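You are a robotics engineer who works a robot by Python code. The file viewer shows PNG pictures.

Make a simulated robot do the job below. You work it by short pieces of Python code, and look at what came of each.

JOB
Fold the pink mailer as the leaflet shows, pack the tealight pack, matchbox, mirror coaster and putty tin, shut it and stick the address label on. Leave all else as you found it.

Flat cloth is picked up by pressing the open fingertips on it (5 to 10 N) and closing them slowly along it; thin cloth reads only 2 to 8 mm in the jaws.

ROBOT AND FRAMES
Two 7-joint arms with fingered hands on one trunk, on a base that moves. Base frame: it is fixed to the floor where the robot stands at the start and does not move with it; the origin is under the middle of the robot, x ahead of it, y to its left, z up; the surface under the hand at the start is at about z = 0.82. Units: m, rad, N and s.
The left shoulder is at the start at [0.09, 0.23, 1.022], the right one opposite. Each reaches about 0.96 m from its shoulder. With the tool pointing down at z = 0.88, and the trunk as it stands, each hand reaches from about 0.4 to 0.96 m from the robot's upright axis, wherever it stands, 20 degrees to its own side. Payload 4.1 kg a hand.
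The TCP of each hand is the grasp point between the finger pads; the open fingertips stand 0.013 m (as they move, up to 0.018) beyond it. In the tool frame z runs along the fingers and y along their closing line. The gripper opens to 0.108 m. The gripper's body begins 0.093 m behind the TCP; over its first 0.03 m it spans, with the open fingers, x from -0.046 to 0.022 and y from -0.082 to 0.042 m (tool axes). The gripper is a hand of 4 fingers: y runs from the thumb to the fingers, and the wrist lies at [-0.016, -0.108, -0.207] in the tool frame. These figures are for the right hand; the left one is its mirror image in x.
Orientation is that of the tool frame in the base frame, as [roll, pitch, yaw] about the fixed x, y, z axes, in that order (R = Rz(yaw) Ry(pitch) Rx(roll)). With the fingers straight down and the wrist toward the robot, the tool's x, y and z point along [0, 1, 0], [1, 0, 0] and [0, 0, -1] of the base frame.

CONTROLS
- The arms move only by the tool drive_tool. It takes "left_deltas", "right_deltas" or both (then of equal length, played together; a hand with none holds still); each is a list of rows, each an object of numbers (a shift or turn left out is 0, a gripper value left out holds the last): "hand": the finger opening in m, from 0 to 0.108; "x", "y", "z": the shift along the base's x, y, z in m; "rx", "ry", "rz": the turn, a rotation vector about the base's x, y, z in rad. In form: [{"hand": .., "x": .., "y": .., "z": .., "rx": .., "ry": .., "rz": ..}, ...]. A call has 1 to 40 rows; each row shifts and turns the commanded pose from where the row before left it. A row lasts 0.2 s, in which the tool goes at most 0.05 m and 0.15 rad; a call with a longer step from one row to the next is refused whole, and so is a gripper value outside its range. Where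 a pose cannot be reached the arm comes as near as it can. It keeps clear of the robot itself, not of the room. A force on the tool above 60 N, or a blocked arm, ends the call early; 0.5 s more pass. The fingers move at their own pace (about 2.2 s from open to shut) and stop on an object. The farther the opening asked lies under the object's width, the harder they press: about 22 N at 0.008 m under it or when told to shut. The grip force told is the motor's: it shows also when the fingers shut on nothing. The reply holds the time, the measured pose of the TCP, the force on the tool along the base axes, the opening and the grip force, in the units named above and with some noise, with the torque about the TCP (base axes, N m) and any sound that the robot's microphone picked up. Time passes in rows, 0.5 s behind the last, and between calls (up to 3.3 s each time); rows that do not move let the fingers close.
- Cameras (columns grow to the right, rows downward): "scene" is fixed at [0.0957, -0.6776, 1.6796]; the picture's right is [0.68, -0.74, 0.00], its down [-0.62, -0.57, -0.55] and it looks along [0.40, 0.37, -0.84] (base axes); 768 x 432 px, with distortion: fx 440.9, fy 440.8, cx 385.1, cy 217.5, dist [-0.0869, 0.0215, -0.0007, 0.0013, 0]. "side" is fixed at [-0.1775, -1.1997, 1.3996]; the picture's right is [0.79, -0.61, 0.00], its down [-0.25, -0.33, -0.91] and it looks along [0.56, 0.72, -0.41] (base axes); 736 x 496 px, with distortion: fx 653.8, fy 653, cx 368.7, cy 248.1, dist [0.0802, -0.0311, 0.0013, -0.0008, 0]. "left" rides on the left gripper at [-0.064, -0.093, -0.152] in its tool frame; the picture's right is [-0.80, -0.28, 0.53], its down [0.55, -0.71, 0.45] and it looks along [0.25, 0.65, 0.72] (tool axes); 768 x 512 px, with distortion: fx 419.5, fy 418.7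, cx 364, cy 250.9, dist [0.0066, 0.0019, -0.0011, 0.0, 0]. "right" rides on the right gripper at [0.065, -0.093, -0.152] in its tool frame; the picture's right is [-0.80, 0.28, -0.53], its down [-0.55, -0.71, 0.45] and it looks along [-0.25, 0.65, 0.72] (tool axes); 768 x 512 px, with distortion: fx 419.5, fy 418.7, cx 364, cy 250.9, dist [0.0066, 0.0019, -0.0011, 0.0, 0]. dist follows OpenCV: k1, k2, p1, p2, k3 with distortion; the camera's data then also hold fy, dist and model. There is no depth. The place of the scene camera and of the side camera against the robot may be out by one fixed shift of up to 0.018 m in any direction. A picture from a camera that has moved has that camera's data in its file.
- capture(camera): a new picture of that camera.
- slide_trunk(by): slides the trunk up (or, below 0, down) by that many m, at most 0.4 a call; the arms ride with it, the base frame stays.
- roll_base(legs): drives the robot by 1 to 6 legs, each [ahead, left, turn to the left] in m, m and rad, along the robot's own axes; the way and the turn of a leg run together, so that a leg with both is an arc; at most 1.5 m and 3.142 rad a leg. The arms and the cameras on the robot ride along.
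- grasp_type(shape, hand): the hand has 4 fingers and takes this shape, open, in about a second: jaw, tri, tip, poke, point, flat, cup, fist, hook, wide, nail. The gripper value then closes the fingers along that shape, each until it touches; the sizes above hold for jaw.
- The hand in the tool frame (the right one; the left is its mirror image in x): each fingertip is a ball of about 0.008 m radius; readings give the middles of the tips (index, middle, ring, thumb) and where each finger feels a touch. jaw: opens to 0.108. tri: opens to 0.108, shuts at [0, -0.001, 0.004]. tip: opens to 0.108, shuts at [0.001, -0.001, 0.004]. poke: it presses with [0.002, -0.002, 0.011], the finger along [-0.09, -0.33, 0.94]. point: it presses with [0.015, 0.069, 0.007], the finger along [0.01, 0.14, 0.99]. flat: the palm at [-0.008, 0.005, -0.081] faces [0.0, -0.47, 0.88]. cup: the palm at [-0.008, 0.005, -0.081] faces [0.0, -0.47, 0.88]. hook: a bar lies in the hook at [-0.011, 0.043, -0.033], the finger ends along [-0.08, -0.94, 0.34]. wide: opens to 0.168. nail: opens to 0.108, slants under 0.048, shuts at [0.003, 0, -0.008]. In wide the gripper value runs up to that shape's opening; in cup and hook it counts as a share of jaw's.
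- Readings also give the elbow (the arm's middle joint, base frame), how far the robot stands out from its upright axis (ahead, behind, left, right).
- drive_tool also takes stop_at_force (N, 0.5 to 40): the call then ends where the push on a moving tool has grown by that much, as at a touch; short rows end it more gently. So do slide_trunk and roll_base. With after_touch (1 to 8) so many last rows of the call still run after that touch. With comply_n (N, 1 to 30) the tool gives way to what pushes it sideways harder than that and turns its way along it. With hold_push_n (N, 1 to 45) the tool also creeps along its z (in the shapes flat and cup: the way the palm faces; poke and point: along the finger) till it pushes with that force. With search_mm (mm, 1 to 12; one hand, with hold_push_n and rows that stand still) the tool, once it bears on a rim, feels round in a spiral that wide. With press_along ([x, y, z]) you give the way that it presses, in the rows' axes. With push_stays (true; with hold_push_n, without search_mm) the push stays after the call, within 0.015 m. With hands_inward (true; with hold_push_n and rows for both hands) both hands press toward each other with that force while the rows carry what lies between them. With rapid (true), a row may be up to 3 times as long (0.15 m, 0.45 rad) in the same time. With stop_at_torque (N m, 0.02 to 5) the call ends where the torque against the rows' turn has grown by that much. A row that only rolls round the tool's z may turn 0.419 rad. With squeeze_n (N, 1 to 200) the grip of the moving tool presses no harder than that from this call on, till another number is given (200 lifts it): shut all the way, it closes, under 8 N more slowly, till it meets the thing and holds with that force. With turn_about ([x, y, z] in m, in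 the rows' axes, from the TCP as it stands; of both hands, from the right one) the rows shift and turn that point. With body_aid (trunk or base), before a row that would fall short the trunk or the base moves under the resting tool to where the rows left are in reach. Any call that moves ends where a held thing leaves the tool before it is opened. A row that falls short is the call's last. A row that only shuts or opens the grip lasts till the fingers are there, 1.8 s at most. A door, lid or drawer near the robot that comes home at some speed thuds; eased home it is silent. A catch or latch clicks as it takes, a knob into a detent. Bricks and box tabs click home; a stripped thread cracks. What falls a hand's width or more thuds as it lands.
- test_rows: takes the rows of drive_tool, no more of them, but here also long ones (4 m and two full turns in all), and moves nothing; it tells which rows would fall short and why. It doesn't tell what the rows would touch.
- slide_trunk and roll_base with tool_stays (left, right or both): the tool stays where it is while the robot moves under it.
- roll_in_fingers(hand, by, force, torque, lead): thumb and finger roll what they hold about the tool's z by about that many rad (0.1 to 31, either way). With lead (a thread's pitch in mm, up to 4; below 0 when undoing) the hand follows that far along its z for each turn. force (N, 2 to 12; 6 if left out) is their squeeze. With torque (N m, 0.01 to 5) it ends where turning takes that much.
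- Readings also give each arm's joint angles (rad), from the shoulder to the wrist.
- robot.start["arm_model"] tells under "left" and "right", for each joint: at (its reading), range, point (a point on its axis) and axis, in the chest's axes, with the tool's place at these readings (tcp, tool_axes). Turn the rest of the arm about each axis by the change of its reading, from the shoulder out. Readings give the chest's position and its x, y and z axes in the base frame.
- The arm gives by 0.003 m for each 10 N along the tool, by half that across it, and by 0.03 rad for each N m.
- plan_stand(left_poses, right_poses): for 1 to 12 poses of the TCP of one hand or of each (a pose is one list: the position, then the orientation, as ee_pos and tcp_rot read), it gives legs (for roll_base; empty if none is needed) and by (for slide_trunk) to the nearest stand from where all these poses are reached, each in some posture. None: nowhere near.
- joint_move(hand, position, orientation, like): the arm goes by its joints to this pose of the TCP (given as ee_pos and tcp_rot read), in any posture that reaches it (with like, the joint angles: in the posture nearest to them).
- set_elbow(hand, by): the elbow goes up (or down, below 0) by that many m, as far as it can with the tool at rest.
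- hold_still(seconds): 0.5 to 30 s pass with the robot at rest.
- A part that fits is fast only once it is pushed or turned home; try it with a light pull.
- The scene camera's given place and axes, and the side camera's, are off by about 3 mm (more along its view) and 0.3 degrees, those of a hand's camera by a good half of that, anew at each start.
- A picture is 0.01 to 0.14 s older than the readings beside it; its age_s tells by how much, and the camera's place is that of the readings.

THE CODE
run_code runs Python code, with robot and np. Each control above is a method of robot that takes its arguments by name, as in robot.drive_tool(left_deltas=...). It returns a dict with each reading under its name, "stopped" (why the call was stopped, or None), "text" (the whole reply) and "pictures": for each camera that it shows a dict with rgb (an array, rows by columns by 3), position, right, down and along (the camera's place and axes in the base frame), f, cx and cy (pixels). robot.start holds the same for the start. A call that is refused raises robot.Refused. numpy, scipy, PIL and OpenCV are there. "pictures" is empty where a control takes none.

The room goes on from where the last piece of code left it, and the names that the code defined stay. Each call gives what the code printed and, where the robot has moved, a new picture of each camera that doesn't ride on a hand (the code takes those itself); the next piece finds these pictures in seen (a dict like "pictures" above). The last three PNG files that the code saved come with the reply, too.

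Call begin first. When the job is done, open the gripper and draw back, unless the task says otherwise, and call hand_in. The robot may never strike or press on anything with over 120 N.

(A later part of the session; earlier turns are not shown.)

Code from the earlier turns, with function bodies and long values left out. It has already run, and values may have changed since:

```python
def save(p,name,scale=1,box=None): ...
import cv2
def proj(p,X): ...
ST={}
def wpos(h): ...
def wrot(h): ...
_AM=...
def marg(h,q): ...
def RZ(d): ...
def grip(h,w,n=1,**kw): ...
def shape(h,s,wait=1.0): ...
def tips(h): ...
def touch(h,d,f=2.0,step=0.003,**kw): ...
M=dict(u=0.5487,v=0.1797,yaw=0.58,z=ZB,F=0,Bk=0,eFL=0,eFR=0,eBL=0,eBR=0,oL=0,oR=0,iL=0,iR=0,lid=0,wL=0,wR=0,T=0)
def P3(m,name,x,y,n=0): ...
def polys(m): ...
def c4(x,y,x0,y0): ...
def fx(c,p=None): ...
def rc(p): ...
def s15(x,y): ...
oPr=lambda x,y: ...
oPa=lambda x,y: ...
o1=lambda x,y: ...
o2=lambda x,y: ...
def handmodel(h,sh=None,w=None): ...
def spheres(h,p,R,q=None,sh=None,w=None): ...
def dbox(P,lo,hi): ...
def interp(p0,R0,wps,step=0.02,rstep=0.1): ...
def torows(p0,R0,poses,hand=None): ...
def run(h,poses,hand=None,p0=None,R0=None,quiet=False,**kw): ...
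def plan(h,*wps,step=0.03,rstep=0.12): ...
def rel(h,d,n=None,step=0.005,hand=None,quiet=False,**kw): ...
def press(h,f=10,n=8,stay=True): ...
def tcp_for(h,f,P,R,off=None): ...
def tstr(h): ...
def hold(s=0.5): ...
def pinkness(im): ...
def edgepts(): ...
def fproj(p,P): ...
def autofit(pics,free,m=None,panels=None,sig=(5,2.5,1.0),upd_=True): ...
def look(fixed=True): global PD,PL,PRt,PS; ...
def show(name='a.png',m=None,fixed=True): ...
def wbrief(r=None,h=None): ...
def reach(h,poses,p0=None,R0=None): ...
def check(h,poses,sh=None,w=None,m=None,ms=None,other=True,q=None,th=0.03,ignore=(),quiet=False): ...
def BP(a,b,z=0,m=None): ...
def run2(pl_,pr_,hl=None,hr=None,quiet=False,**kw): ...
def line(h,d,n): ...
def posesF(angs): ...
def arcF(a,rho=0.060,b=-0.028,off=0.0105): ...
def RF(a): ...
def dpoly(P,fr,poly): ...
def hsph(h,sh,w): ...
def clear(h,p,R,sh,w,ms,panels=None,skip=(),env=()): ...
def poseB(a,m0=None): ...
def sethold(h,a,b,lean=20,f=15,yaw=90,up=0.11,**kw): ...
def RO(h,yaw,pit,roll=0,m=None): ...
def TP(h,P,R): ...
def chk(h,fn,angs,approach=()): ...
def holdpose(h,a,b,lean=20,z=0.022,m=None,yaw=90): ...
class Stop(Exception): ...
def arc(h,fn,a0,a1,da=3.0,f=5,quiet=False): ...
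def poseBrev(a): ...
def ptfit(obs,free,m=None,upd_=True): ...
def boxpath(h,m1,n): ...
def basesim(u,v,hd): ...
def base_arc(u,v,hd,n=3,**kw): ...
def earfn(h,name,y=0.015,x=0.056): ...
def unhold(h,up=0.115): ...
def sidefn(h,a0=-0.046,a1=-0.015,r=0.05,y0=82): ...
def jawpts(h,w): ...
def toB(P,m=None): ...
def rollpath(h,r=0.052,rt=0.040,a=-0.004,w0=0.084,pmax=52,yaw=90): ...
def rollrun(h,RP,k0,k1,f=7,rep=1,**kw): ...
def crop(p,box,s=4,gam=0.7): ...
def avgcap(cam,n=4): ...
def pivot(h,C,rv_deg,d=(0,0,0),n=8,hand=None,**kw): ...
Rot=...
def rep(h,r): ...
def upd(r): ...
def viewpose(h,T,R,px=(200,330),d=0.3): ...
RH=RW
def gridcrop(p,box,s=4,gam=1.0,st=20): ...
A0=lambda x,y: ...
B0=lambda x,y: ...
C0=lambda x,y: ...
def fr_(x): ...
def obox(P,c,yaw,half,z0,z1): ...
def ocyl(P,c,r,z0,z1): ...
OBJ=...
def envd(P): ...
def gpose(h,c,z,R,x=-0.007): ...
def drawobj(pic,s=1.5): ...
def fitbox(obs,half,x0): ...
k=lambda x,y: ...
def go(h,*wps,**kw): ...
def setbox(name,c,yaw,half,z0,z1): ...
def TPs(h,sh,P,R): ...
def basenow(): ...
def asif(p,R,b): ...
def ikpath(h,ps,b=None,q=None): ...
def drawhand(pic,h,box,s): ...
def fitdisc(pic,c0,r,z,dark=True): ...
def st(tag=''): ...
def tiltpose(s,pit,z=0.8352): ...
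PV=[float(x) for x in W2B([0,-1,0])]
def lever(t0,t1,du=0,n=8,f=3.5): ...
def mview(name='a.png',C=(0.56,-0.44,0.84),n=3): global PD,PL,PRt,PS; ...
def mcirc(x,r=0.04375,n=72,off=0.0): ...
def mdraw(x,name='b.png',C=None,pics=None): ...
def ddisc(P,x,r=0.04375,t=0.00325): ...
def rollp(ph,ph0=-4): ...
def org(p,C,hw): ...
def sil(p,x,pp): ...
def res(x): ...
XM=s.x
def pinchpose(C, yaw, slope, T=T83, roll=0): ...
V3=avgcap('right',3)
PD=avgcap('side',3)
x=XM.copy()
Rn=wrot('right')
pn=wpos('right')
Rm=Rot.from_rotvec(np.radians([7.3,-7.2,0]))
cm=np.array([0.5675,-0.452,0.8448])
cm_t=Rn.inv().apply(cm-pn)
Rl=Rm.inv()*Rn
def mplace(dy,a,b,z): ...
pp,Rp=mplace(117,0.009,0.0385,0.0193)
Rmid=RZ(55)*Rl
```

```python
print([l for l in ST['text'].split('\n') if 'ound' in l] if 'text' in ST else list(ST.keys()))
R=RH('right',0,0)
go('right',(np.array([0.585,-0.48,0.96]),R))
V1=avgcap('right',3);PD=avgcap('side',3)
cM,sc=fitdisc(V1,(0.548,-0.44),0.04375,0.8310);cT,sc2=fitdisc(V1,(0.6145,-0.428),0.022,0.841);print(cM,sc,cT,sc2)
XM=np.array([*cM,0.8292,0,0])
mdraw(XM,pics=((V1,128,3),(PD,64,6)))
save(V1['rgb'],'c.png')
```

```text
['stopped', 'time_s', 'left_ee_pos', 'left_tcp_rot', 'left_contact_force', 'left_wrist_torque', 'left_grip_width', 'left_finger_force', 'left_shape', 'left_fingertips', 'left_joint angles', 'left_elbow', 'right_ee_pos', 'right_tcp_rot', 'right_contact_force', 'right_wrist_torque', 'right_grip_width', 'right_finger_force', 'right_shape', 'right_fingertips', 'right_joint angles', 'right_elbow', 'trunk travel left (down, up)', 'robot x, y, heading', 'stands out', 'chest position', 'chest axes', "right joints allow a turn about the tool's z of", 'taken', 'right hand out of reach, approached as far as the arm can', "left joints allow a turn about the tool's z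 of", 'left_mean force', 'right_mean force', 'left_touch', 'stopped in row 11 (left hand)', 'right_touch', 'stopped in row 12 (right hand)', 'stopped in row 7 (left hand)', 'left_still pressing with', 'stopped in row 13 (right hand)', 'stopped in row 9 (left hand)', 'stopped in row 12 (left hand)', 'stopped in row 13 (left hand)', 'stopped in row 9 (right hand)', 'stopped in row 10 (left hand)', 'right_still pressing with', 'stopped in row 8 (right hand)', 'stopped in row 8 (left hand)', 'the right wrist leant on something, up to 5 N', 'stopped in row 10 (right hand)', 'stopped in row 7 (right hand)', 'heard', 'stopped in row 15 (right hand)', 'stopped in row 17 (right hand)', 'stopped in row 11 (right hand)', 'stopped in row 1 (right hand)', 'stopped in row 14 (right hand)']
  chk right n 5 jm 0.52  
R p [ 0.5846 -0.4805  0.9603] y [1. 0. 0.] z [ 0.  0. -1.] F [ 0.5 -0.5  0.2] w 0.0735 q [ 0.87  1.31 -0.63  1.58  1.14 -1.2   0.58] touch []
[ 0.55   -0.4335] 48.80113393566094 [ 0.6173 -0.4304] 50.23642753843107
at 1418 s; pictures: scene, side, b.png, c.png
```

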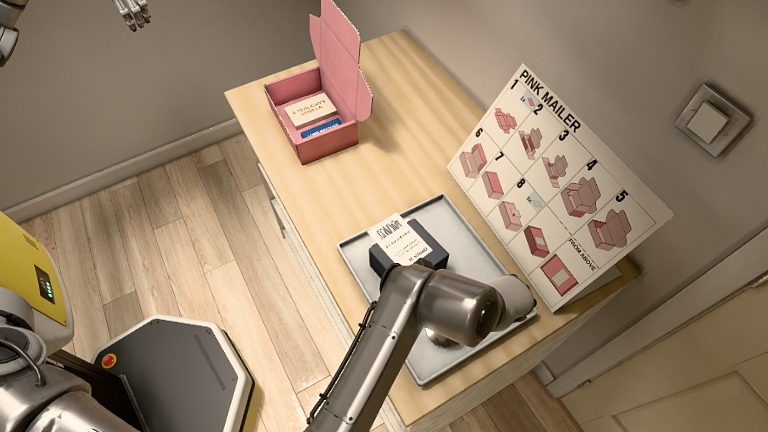

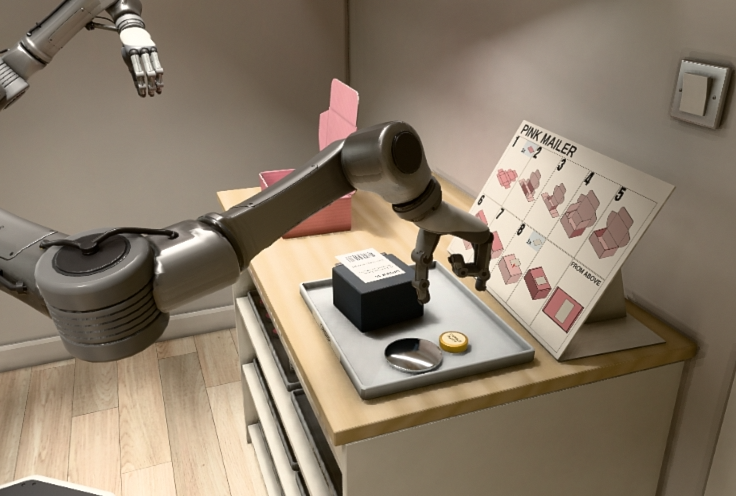

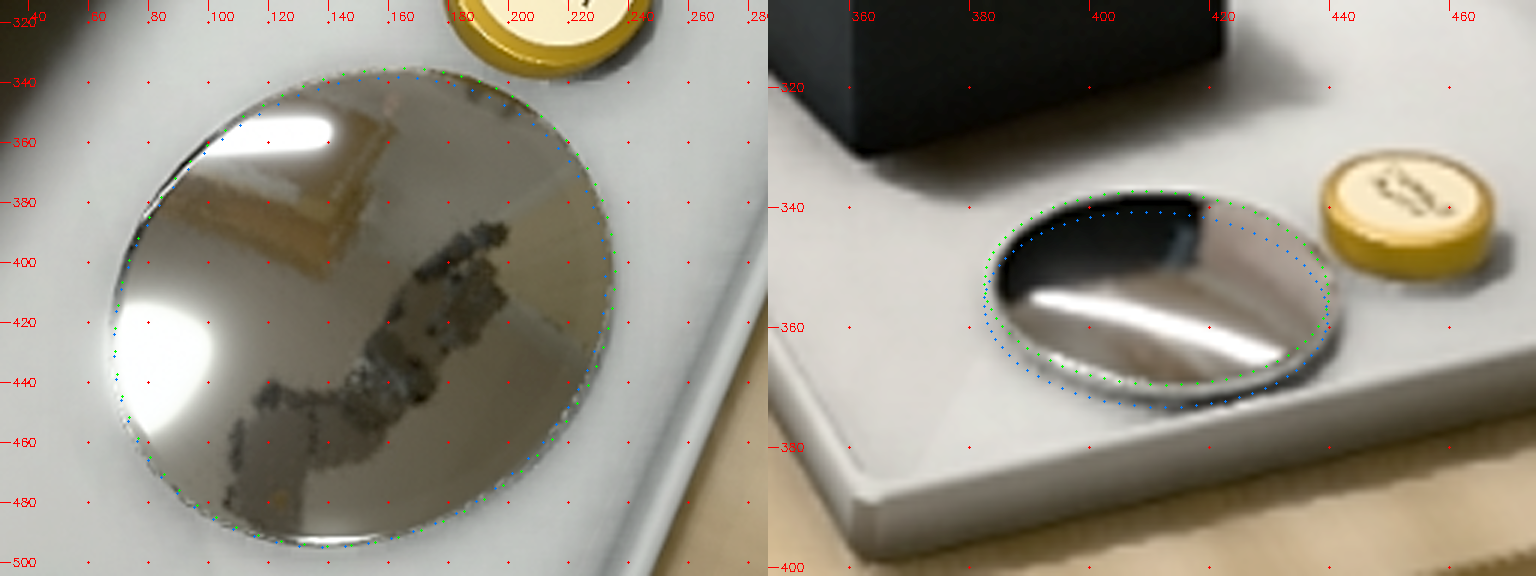

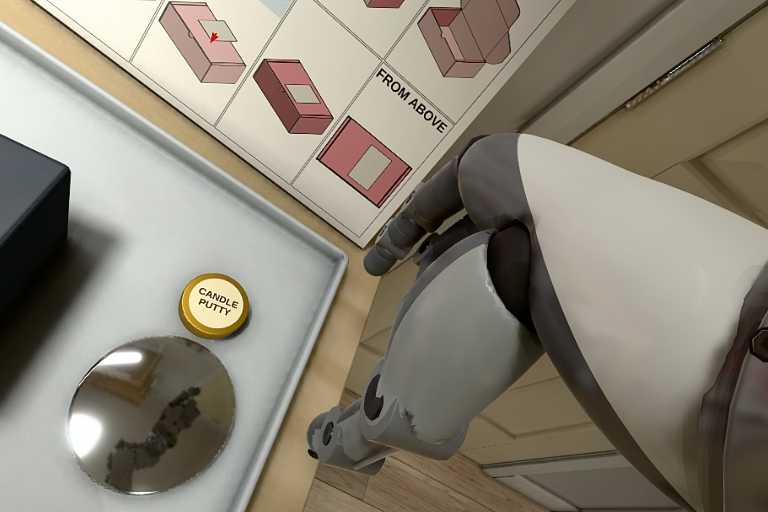

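```python
print(ST['heard'])
OBJ['tin']=('c',tuple(cT),0.022,0.826,0.841);OBJ['mirror']=('c',tuple(cM),0.0437,0.826,0.8325)
go('right',(np.array([0.60,-0.46,0.92]),RH('right',-28,0)))
ims=[];FT={}
for sh,w in(('tip',0.04),('tip',0.02),('nail',0.06),('nail',0.04),('nail',0.02),('nail',0.006)):
    if ST['right_shape']!=sh: shape('right',sh)
    grip('right',w,1,squeeze_n=200);hold(0.8)
    p=avgcap('side',3);c=proj(p,wpos('right')[None])[0].astype(int);print(sh,w,ST['right_grip_width'],ST['right_fingertips']);FT[sh,w]=np.array(ST['right_fingertips'])
    bx=(c[0]-50,c[1]-75,c[0]+52,c[1]+21);im=crop(p,bx,5,0.6).copy()
    for T in tips('right')[[0,3]]:
        a=(proj(p,T[None])[0]-bx[:2]+.5)*5;cv2.circle(im,(int(a[0]),int(a[1])),3,(255,0,255),-1)
    ims.append(im)
save(np.vstack([np.hstack(ims[:3]),np.hstack(ims[3:])]),'a.png')
```

```text
click, click
  chk right n 5 jm 0.59  
R p [ 0.5999 -0.4587  0.9173] y [ 0.88 -0.47 -0.  ] z [-0. -0. -1.] F [ 0.  -0.1 -0.1] w 0.0735 q [ 0.9   1.16 -0.74  1.56  0.82 -1.42  1.15] touch []
tip 0.04 0.0392 [[0.0007, 0.0277, 0.0031], [-0.0093, -0.004, -0.051], [-0.0268, -0.0074, -0.0599], [-0.0022, -0.0276, 0.0035]]
tip 0.02 0.0183 [[0.0006, 0.0186, 0.0047], [-0.0093, -0.004, -0.051], [-0.0273, -0.008, -0.0601], [-0.001, -0.0188, 0.003]]
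nail 0.06 0.0595 [[-0.0003, 0.0369, -0.0022], [-0.0083, -0.0035, -0.0512], [-0.0273, -0.0068, -0.0595], [-0.0031, -0.0379, -0.0026]]
nail 0.04 0.0394 [[0.0015, 0.029, -0.0081], [-0.0086, -0.0041, -0.0501], [-0.0274, -0.0071, -0.0587], [-0.0011, -0.0283, -0.0092]]
nail 0.02 0.0192 [[0.0019, 0.018, -0.0073], [-0.0098, -0.0035, -0.0509], [-0.0275, -0.008, -0.0598], [0.0012, -0.0185, -0.0087]]
nail 0.006 0.0063 [[0.0034, 0.0111, -0.0075], [-0.009, -0.0041, -0.0512], [-0.0263, -0.0078, -0.0597], [0.0018, -0.0122, -0.0091]]
at 1435 s; pictures: scene, side, a.png
```

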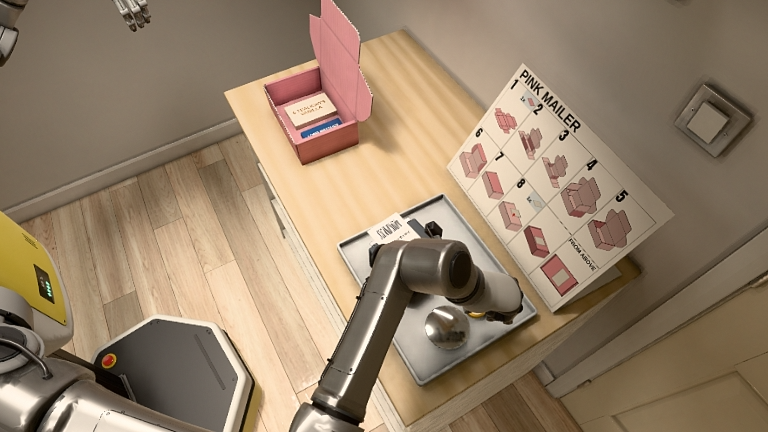

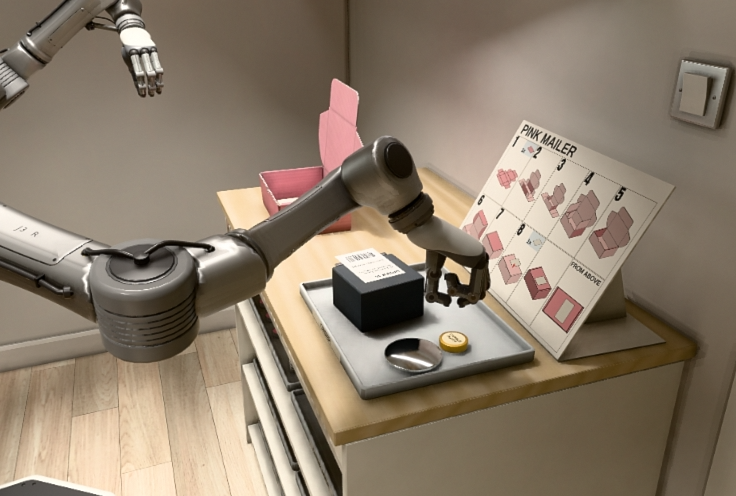

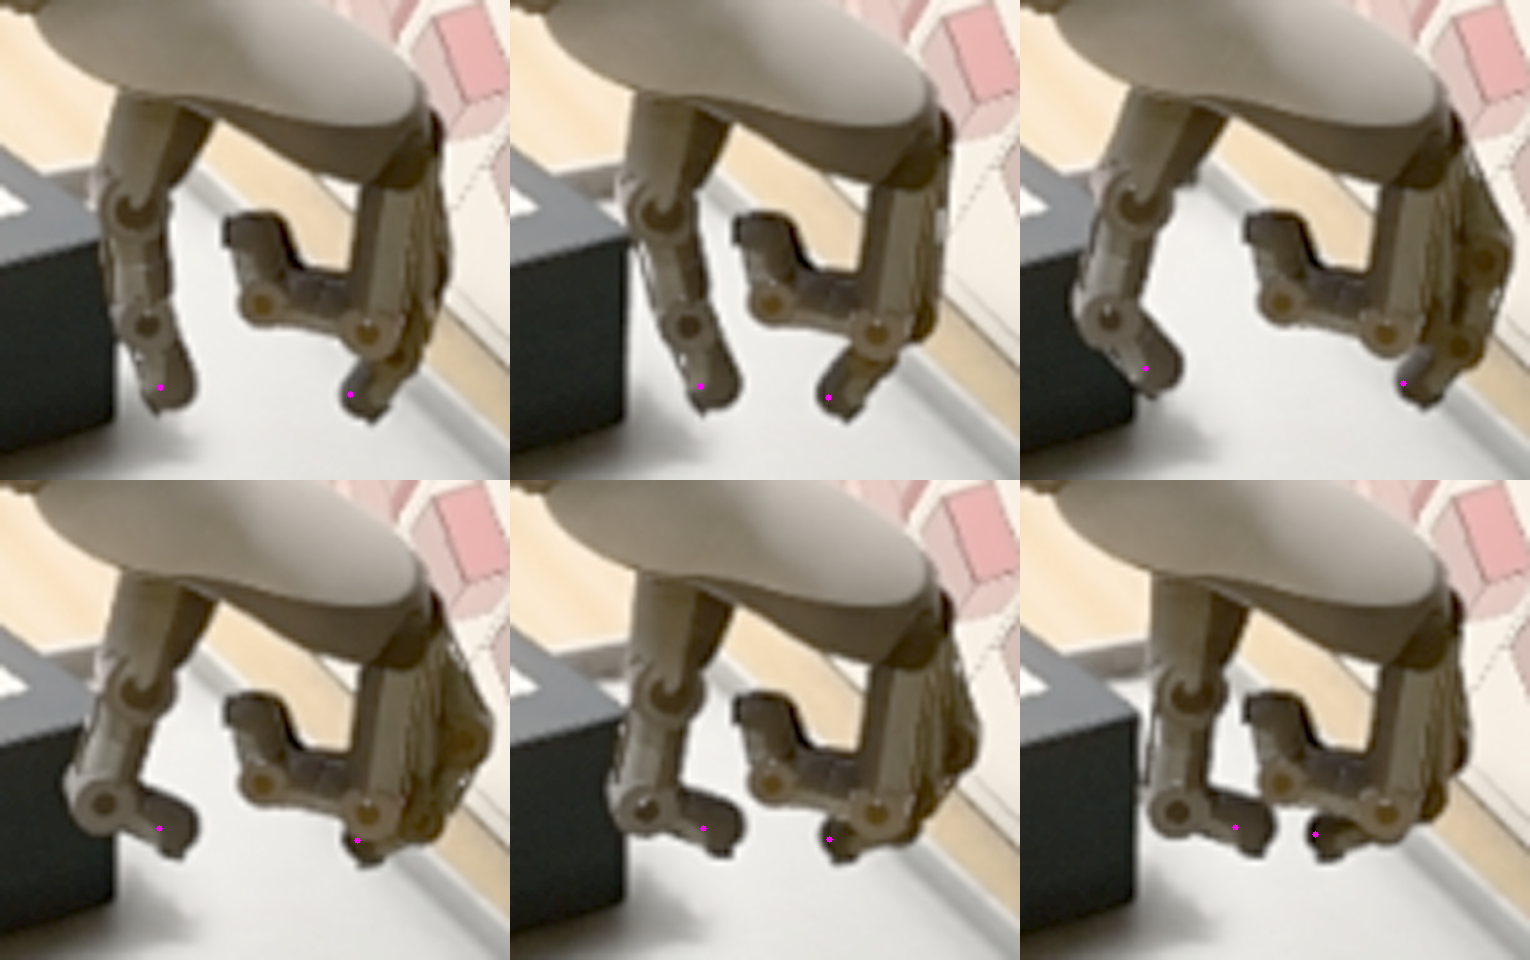

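```python
print(_AM['right']['rg'])
shape('right','tip');grip('right',0.03)
IT=np.array([0.0006,0.023,0.004])
def ipose(P,yaw,pit,it=IT): 
    R=RH('right',yaw,pit);return np.array(P)-R.apply(it),R
for yaw in(45,60,75,90):
    d=RZ(yaw).apply([1,0,0]);C=np.array([0.567,-0.454,0])
    A=ipose(C+d*0.055+[0,0,0.836],yaw,-25);B=ipose(C+d*0.02+[0,0,0.876],yaw,-45)
    ps=plan('right',(A[0]+[0,0,0.09],A[1]),A,B);print(yaw);q,b=check('right',ps,sh='tip',w=0.03,th=0.02);print(q.round(2),reach('right',ps))
```

```text
[[-1.1519  2.9671]
 [-0.4014  2.5656]
 [-2.5656  2.5656]
 [ 0.0349  2.5133]
 [-2.8623  2.8623]
 [-2.0071  2.0071]
 [-3.002   3.002 ]]
45
  chk right n 18 jm 0.27  tin:-12(idxTIP@14) floor:2(idxTIP@14) table:7(idxTIP@14) mirror:8(idxTIP@14) disp:40(idx0@14)
[ 1.32  0.79 -1.03  0.66  1.33 -1.73 -0.55] True
60
  chk right n 20 jm 0.28  mirror:1(idxTIP@16) floor:2(idxTIP@16) tin:3(idxTIP@16) table:7(idxTIP@16) disp:23(idx0@16)
[ 1.28  0.87 -1.03  0.87  1.34 -1.73 -0.68] True
75
  chk right n 22 jm 0.29  mirror:-4(idxTIP@18) floor:2(idxTIP@18) table:7(idxTIP@18) disp:12(idx0@18) tin:14(idxTIP@19)
[ 1.24  0.93 -1.03  1.04  1.35 -1.72 -0.84] True
90
  chk right n 24 jm 0.30  mirror:-5(idxTIP@20) floor:2(idxTIP@20) table:7(idxTIP@20) disp:8(mid0@20)
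[ 1.21  0.99 -1.02  1.19  1.35 -1.7  -1.02] True
at 1439 s; pictures: scene, side
```

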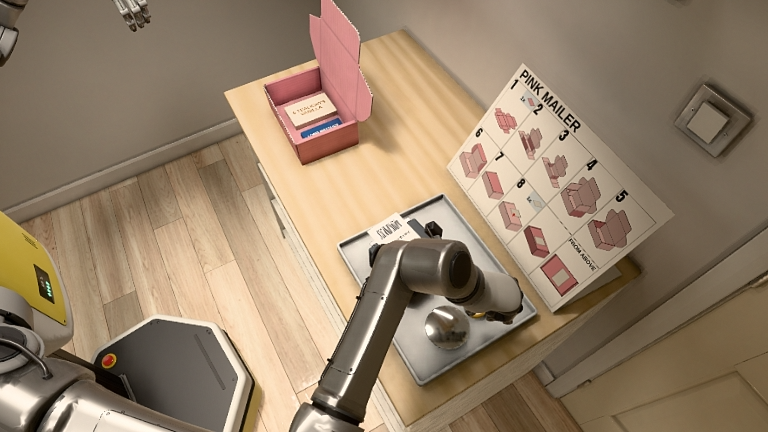

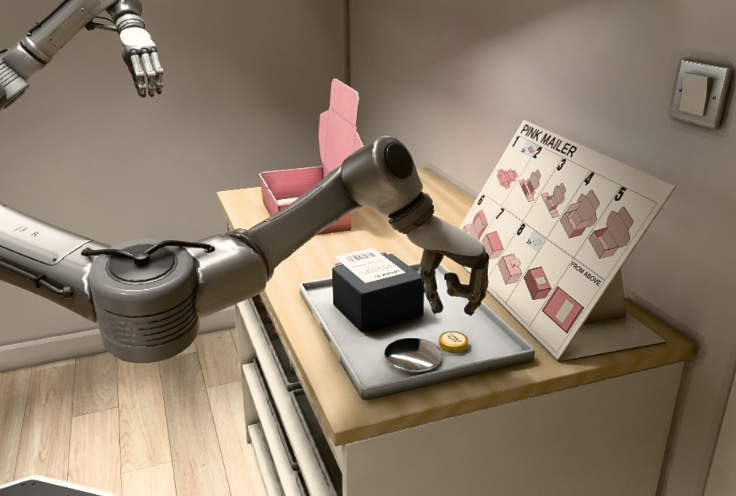

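```python
qpick=ikpath('right',plan('right',ipose([0.572,-0.435,0.876],75,-45)))[0];ppick,Rpick=ipose([0.572,-0.435,0.876],75,-45)
def layp(yaw,pit,a,b,ztop=0.016):
    R=RO('right',yaw,pit);c=BP(a,b,ztop+0.0437*np.cos(np.radians(pit))+0.002)
    return c-R.apply([0,0,0.004+0.031]),R
for yaw,b in((90,-0.03),(-90,0.04),(-75,0.04),(-105,0.04)):
  for pit in(-50,-62):
    p,R=layp(yaw,pit,0.008,b);cl=clear('right',p,R,'tip',0.006,[M],env=('tea','match'))
    out=[]
    for st_ in((-0.1985,-0.055,7.9),(-0.09,0.1,8),(-0.04,0.2,0),(-0.04,0.35,0),(-0.04,0.5,0),(-0.1,0.3,0)):
        pa,Ra=asif(p,R,st_)
        path=interp(ppick,Rpick,[(ppick+[0,0,0.12],RH('right',75,0)),((ppick+pa)/2+[0,0,0.15],RH('right',yaw/4+20,0)),(pa+[0,0,0.12],RZ(basenow()[2]-st_[2])*RH('right',yaw,-10)),(pa,Ra)],0.03,0.12)
        q,mm,me=ikpath('right',path,q=qpick);out.append((mm,me,round(marg('right',q),2)))
    print(yaw,pit,(p-BP(0,0,0)).round(3),round(cl[0],3),cl[1:],out)
```

```text
90 -50 [ 0.008 -0.003  0.069] 0.019 ('iL', 'mid0') [(0.31, 0.1237, 0.33), (0.26, 0.0001, 0.26), (0.26, 0.0002, 0.26), (0.21, 0.0001, 0.21), (0.19, 0.0001, 0.19), (0.25, 0.0002, 0.25)]
90 -62 [0.008 0.001 0.055] -0.004 ('iL', 'palm') [(0.24, 0.1529, 0.24), (0.17, 0.0001, 0.17), (0.16, 0.0002, 0.16), (0.11, 0.0001, 0.11), (0.08, 0.0001, 0.08), (0.16, 0.0002, 0.16)]
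-90 -50 [0.008 0.013 0.069] 0.001 ('T', 'cam') [(0.05, 0.101, 0.38), (0.0, 0.0001, 0.0), (0.0, 0.0002, 0.0), (0.0, 0.0001, 0.21), (0.0, 0.0001, 0.55), (0.0, 0.0001, 0.26)]
-90 -62 [0.008 0.009 0.055] -0.003 ('lid', 'cam') [(0.0, 0.1006, 0.0), (0.0, 0.0002, 0.02), (0.0, 0.0002, 0.06), (0.0, 0.0001, 0.34), (0.0, 0.0001, 0.62), (0.0, 0.0002, 0.37)]
-75 -50 [0.015 0.014 0.069] -0.019 ('T', 'cam') [(0.13, 0.0886, 0.48), (0.0, 0.0002, 0.29), (0.0, 0.0001, 0.31), (0.0, 0.0002, 0.54), (0.0, 0.0001, 0.54), (0.0, 0.0001, 0.49)]
-75 -62 [0.016 0.01  0.055] -0.017 ('lid', 'cam') [(0.13, 0.0862, 0.5), (0.0, 0.0002, 0.39), (0.0, 0.0001, 0.43), (0.0, 0.0001, 0.65), (0.0, 0.0001, 0.58), (0.0, 0.0001, 0.58)]
-105 -50 [0.001 0.014 0.069] 0.025 ('T', 'cam') [(0.0, 0.1091, 0.04), (0.0, 0.0002, 0.0), (0.0, 0.0001, 0.0), (0.0, 0.0001, 0.0), (0.0, 0.0001, 0.24), (0.0, 0.0002, 0.0)]
-105 -62 [0.    0.01  0.055] 0.009 ('iR', 'palm') [(0.0, 0.1026, 0.02), (0.0, 0.0002, 0.01), (0.0, 0.0001, 0.01), (0.0, 0.0002, 0.01), (0.0, 0.0002, 0.4), (0.0, 0.0001, 0.02)]
at 1439 s; pictures: none, as the robot has not moved
```

```python
R=RH('right',0,12)
go('right',(wpos('right')+[0,0,0.03],wrot('right')));shape('right','point')
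P0=np.array([cM[0]-0.0005,cM[1]+0.0437+0.0125,0.840])
A=TPs('right','point',P0,R)
go('right',(A[0]+[0,-0.01,0.08],R),(A[0]+[0,0,0.03],R),A,step=0.015,free=0.002)
r=touch('right',(0,0,-0.012),f=2.0,step=0.001);print(r['stopped']);hold(0.6);st();print(tips('right')[0])
mview()
```

```text
chk right n 1 jm 0.55  
R p [ 0.6021 -0.4572  0.9477] y [ 0.88 -0.47 -0.  ] z [-0.  0. -1.] F [ 0.3 -0.1 -0.3] w 0.0305 q [ 0.95  1.16 -0.72  1.56  0.84 -1.47  1.13] touch []
  chk right n 16 jm 0.38  floor:6(idxTIP@15) mirror:7(idxTIP@15) table:11(idxTIP@15) rimN:15(thumb1@15) disp:24(thumb2@13)
R p [ 0.4814 -0.3954  0.8272] y [0.98 0.   0.21] z [ 0.21  0.   -0.98] F [-0.6  0.5  0.3] w 0.1037 q [ 0.37  1.32 -0.65  2.08  0.45 -0.97  1.2 ] touch []
stopped in row 12 (right hand): the force on the tool changed by as much as was asked; the commanded pose now lies on the row's line, as far along as the tool got
 w 0.0 gf 0.1 tipz [0.8335 0.8545] d 0.0453 F [-0.3 -1.   0.7] tcpz 0.819 [[0.0151, 0.0688, 0.0], [0.01, 0.0343, -0.0289]] [[0.015, 0.0664, 0.0057], None]
[ 0.5492 -0.3795  0.8335]
at 1450 s; pictures: scene, side, a.png
```

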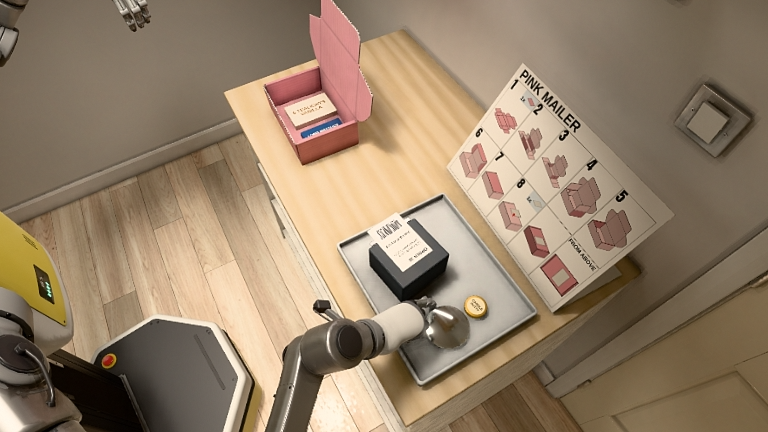

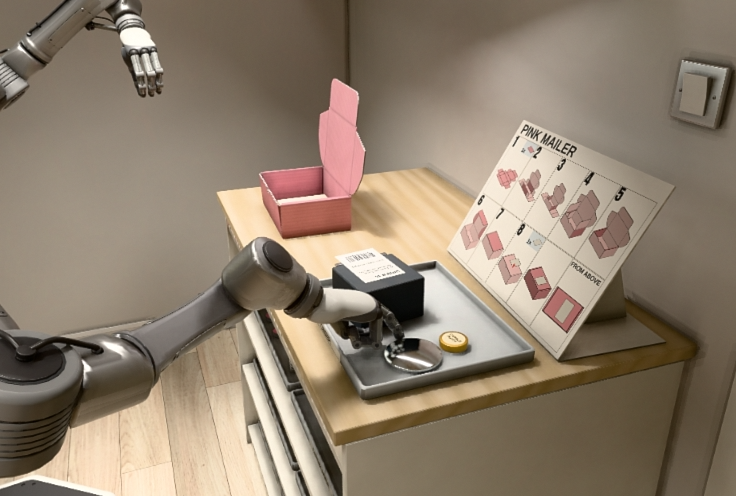

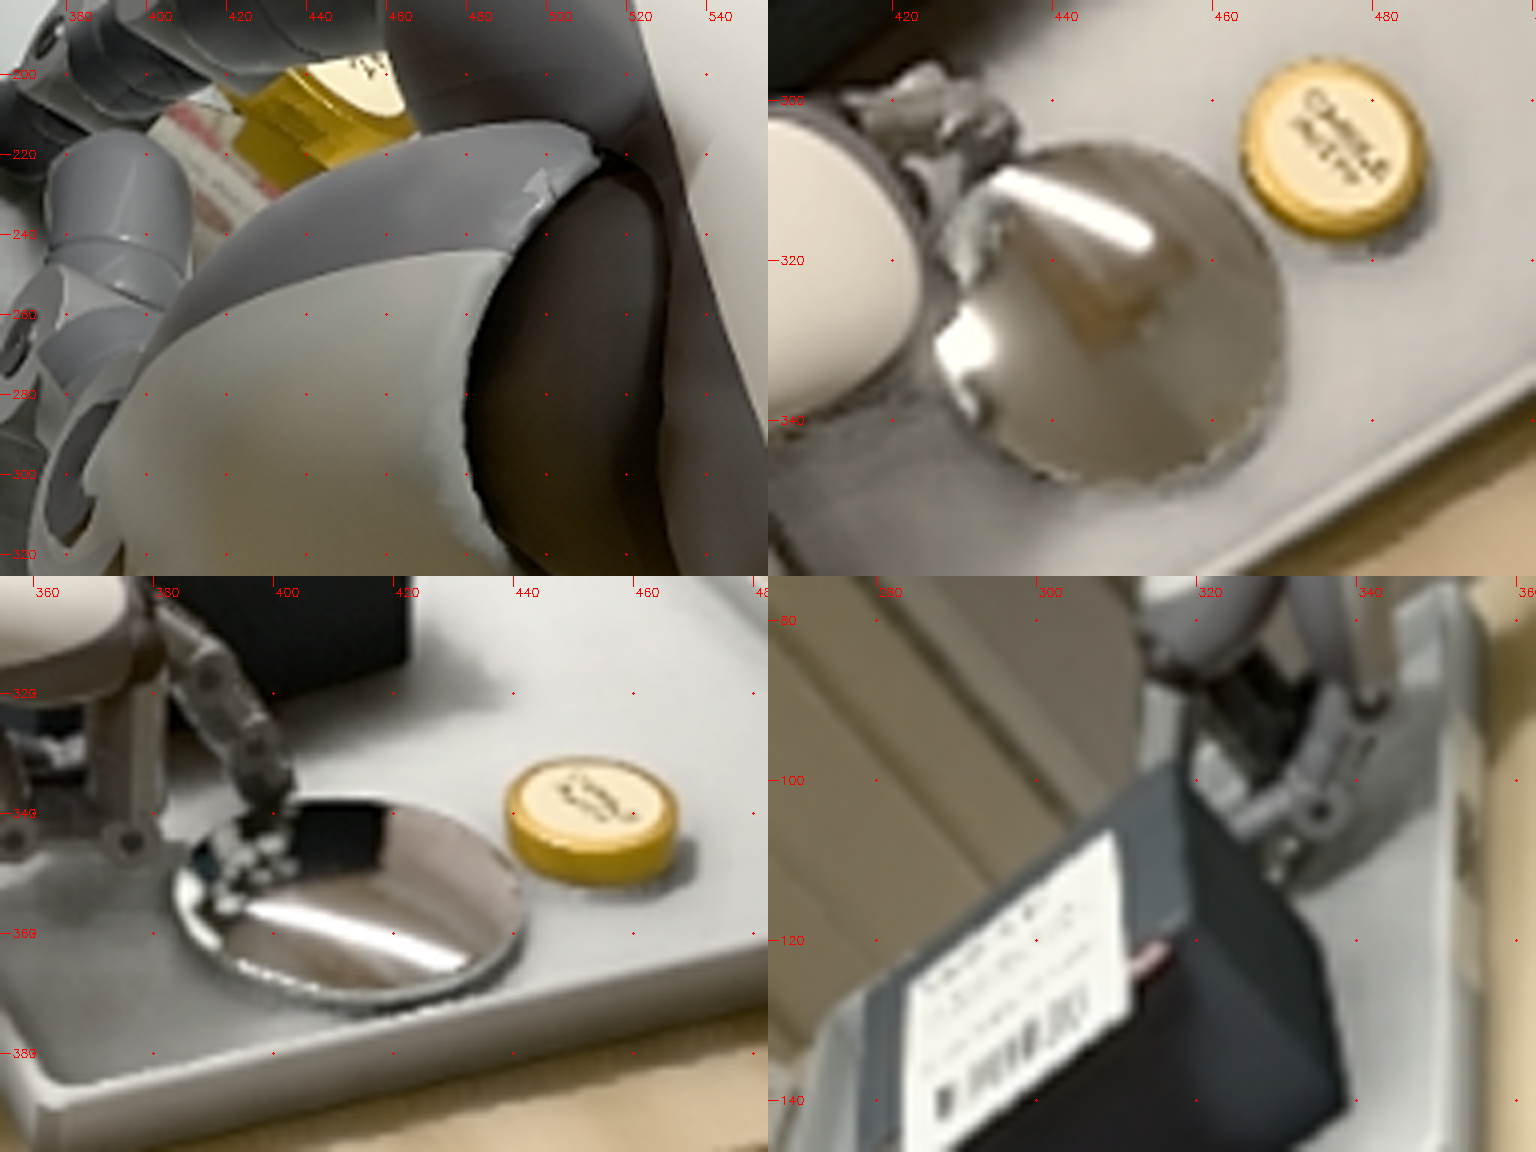

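```python
r=touch('right',(0,-0.032,0.0003),f=2.5,step=0.002);print(r['stopped']);hold(0.6);st();print(tips('right')[0])
mview()
```

```text
stopped in row 15 (right hand): the force on the tool changed by as much as was asked; the commanded pose now lies on the row's line, as far along as the tool got
 w 0.0 gf 0.1 tipz [0.8322 0.8531] d 0.0453 F [-1.6  1.5  2.1] tcpz 0.8176 [[0.0151, 0.0688, 0.0], [0.01, 0.0343, -0.0289]] [[0.0125, 0.0677, 0.0045], None]
[ 0.5471 -0.4029  0.8322]
at 1454 s; pictures: scene, side, a.png
```

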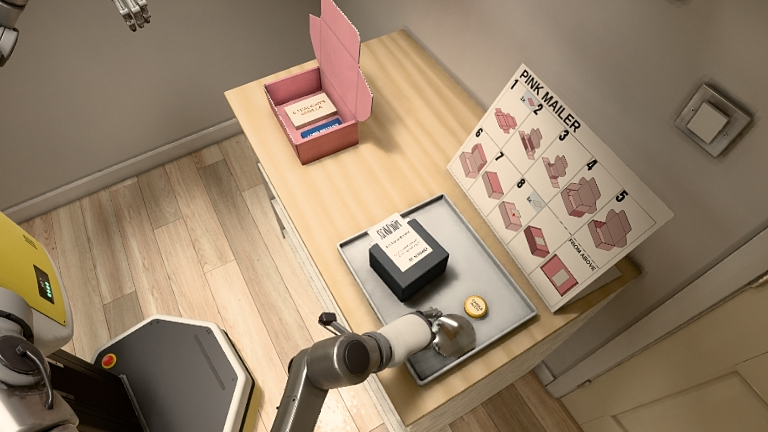

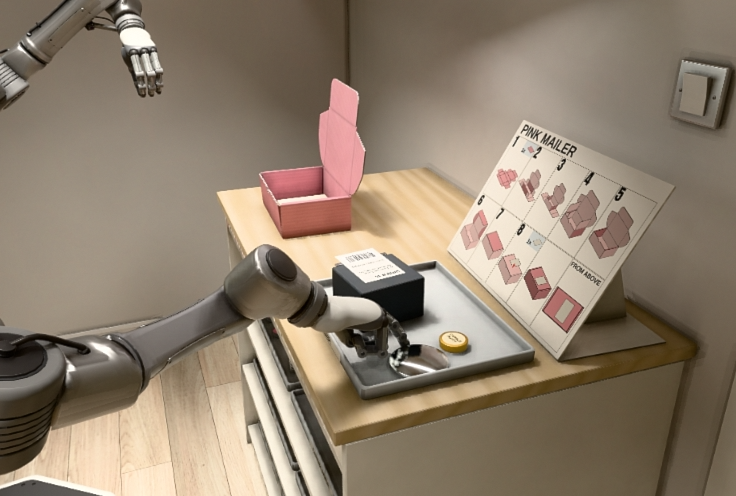

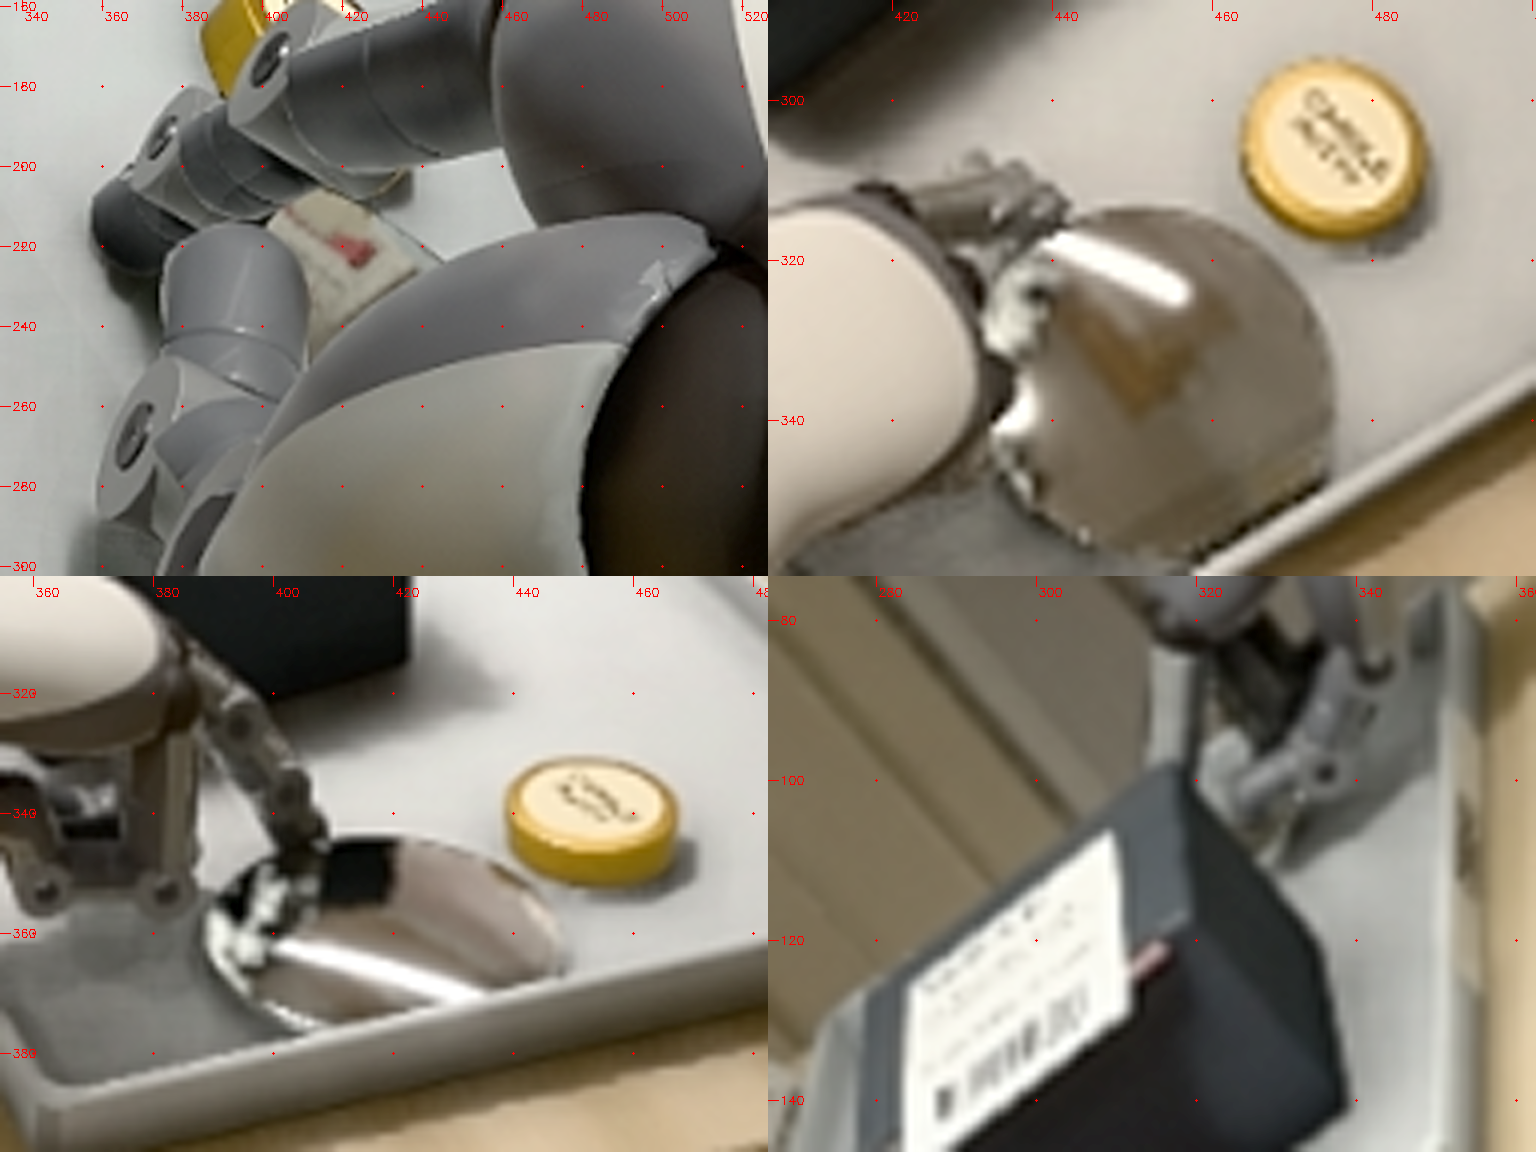

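```python
r=upd(robot.drive_tool(right_deltas=[{}]*5,hold_push_n=3.5,press_along=PV));print(r['stopped']);st();print(tips('right')[0])
r=lever(0,12,n=10);st()
mview()
```

```text
None
 w 0.0 gf 0.1 tipz [0.8332 0.854 ] d 0.0453 F [0.1 2.1 0.8] tcpz 0.8185 [[0.0159, 0.0687, -0.0001], [0.01, 0.0343, -0.0289]] [[0.0119, 0.0692, 0.002], None]
[ 0.5465 -0.4027  0.8332]
None [ 0.5501 -0.4053  0.8522] [[0.0081, 0.0723, 0.001], None, None, None] [0.0148, 0.0711, -0.0008] [0.4 3.4 0.2]
 w 0.0 gf 0.0 tipz [0.8522 0.8719] d 0.0465 F [0.4 3.4 0.2] tcpz 0.8365 [[0.0148, 0.0711, -0.0008], [0.01, 0.0343, -0.0289]] [[0.0081, 0.0723, 0.001], None]
at 1458 s; pictures: scene, side, a.png
```

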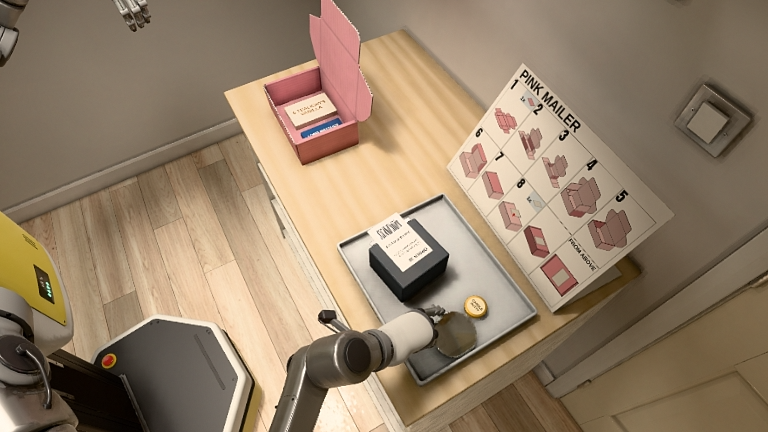

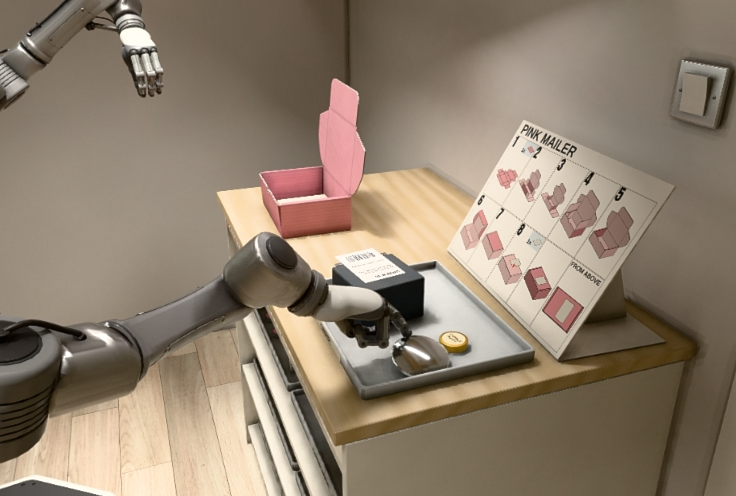

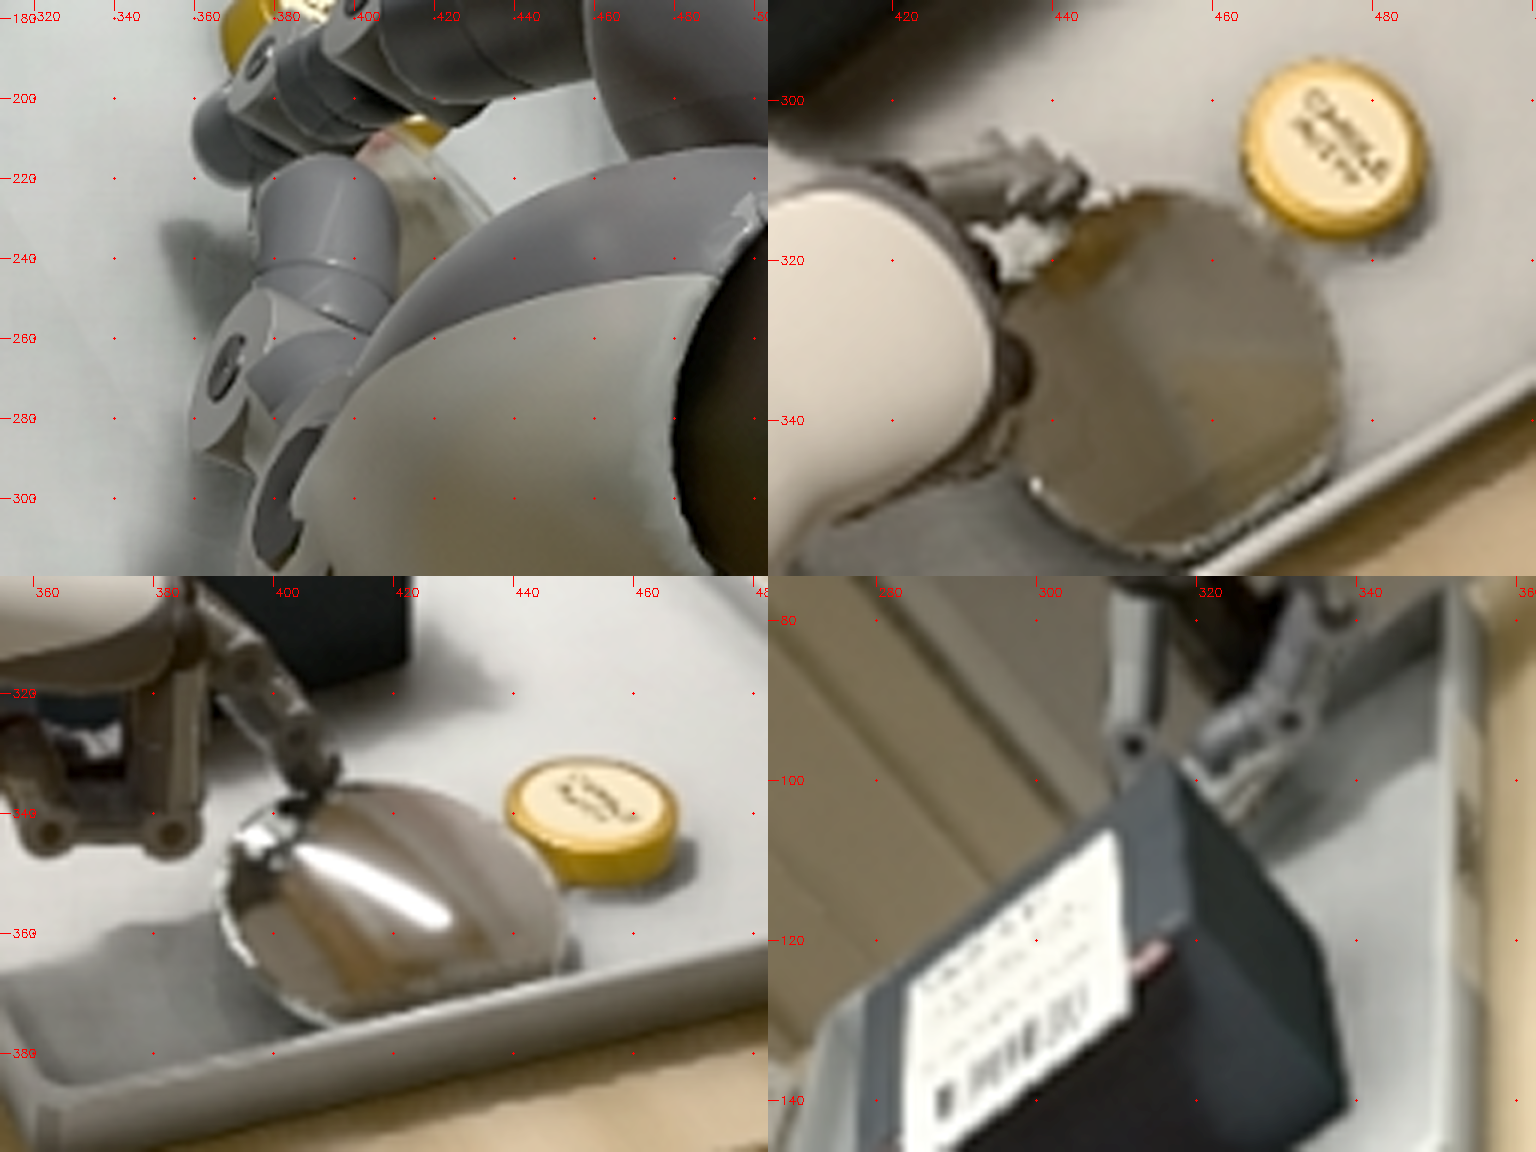

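```python
r=lever(14,25,n=12);st()
assert ST['right_touch'] and ST['right_touch'][0]
r=upd(robot.drive_tool(right_deltas=[{}]*5,hold_push_n=3,press_along=PV));st();print(tips('right')[0])
p0,R0=wpos('right'),wrot('right')
ps=[(p0,R0)]*2+[(p0+rollp(a,-3)[0],R0) for a in np.linspace(-3,25,16)[1:]]
r=run('right',ps,quiet=True,hold_push_n=3,press_along=PV);print(r['stopped']);st();print(tips('right')[0])
mview()
```

```text
None [ 0.5486 -0.4103  0.8657] [[0.0092, 0.0692, 0.0029], None, None, None] [0.0161, 0.0689, 0.0011] [0.7 1.2 0.4]
 w 0.0 gf 0.0 tipz [0.8657 0.8877] d 0.0462 F [0.7 1.2 0.4] tcpz 0.8523 [[0.0161, 0.0689, 0.0011], [0.01, 0.0343, -0.0289]] [[0.0092, 0.0692, 0.0029], None]
 w 0.104 gf 0.1 tipz [0.8681 0.8894] d 0.0439 F [-1.7  2.7  0.8] tcpz 0.8539 [[0.0145, 0.0671, -0.0001], [0.01, 0.0343, -0.0289]] [[0.0095, 0.0673, 0.0027], None]
[ 0.5456 -0.4134  0.8681]
None
 w 0.0001 gf 0.1 tipz [0.8646 0.887 ] d 0.0444 F [-0.6  2.8  1.1] tcpz 0.8516 [[0.0149, 0.0668, 0.001], [0.01, 0.0343, -0.0289]] [[0.0101, 0.0633, 0.0019], None]
[ 0.5908 -0.4159  0.8646]
at 1467 s; pictures: scene, side, a.png
```

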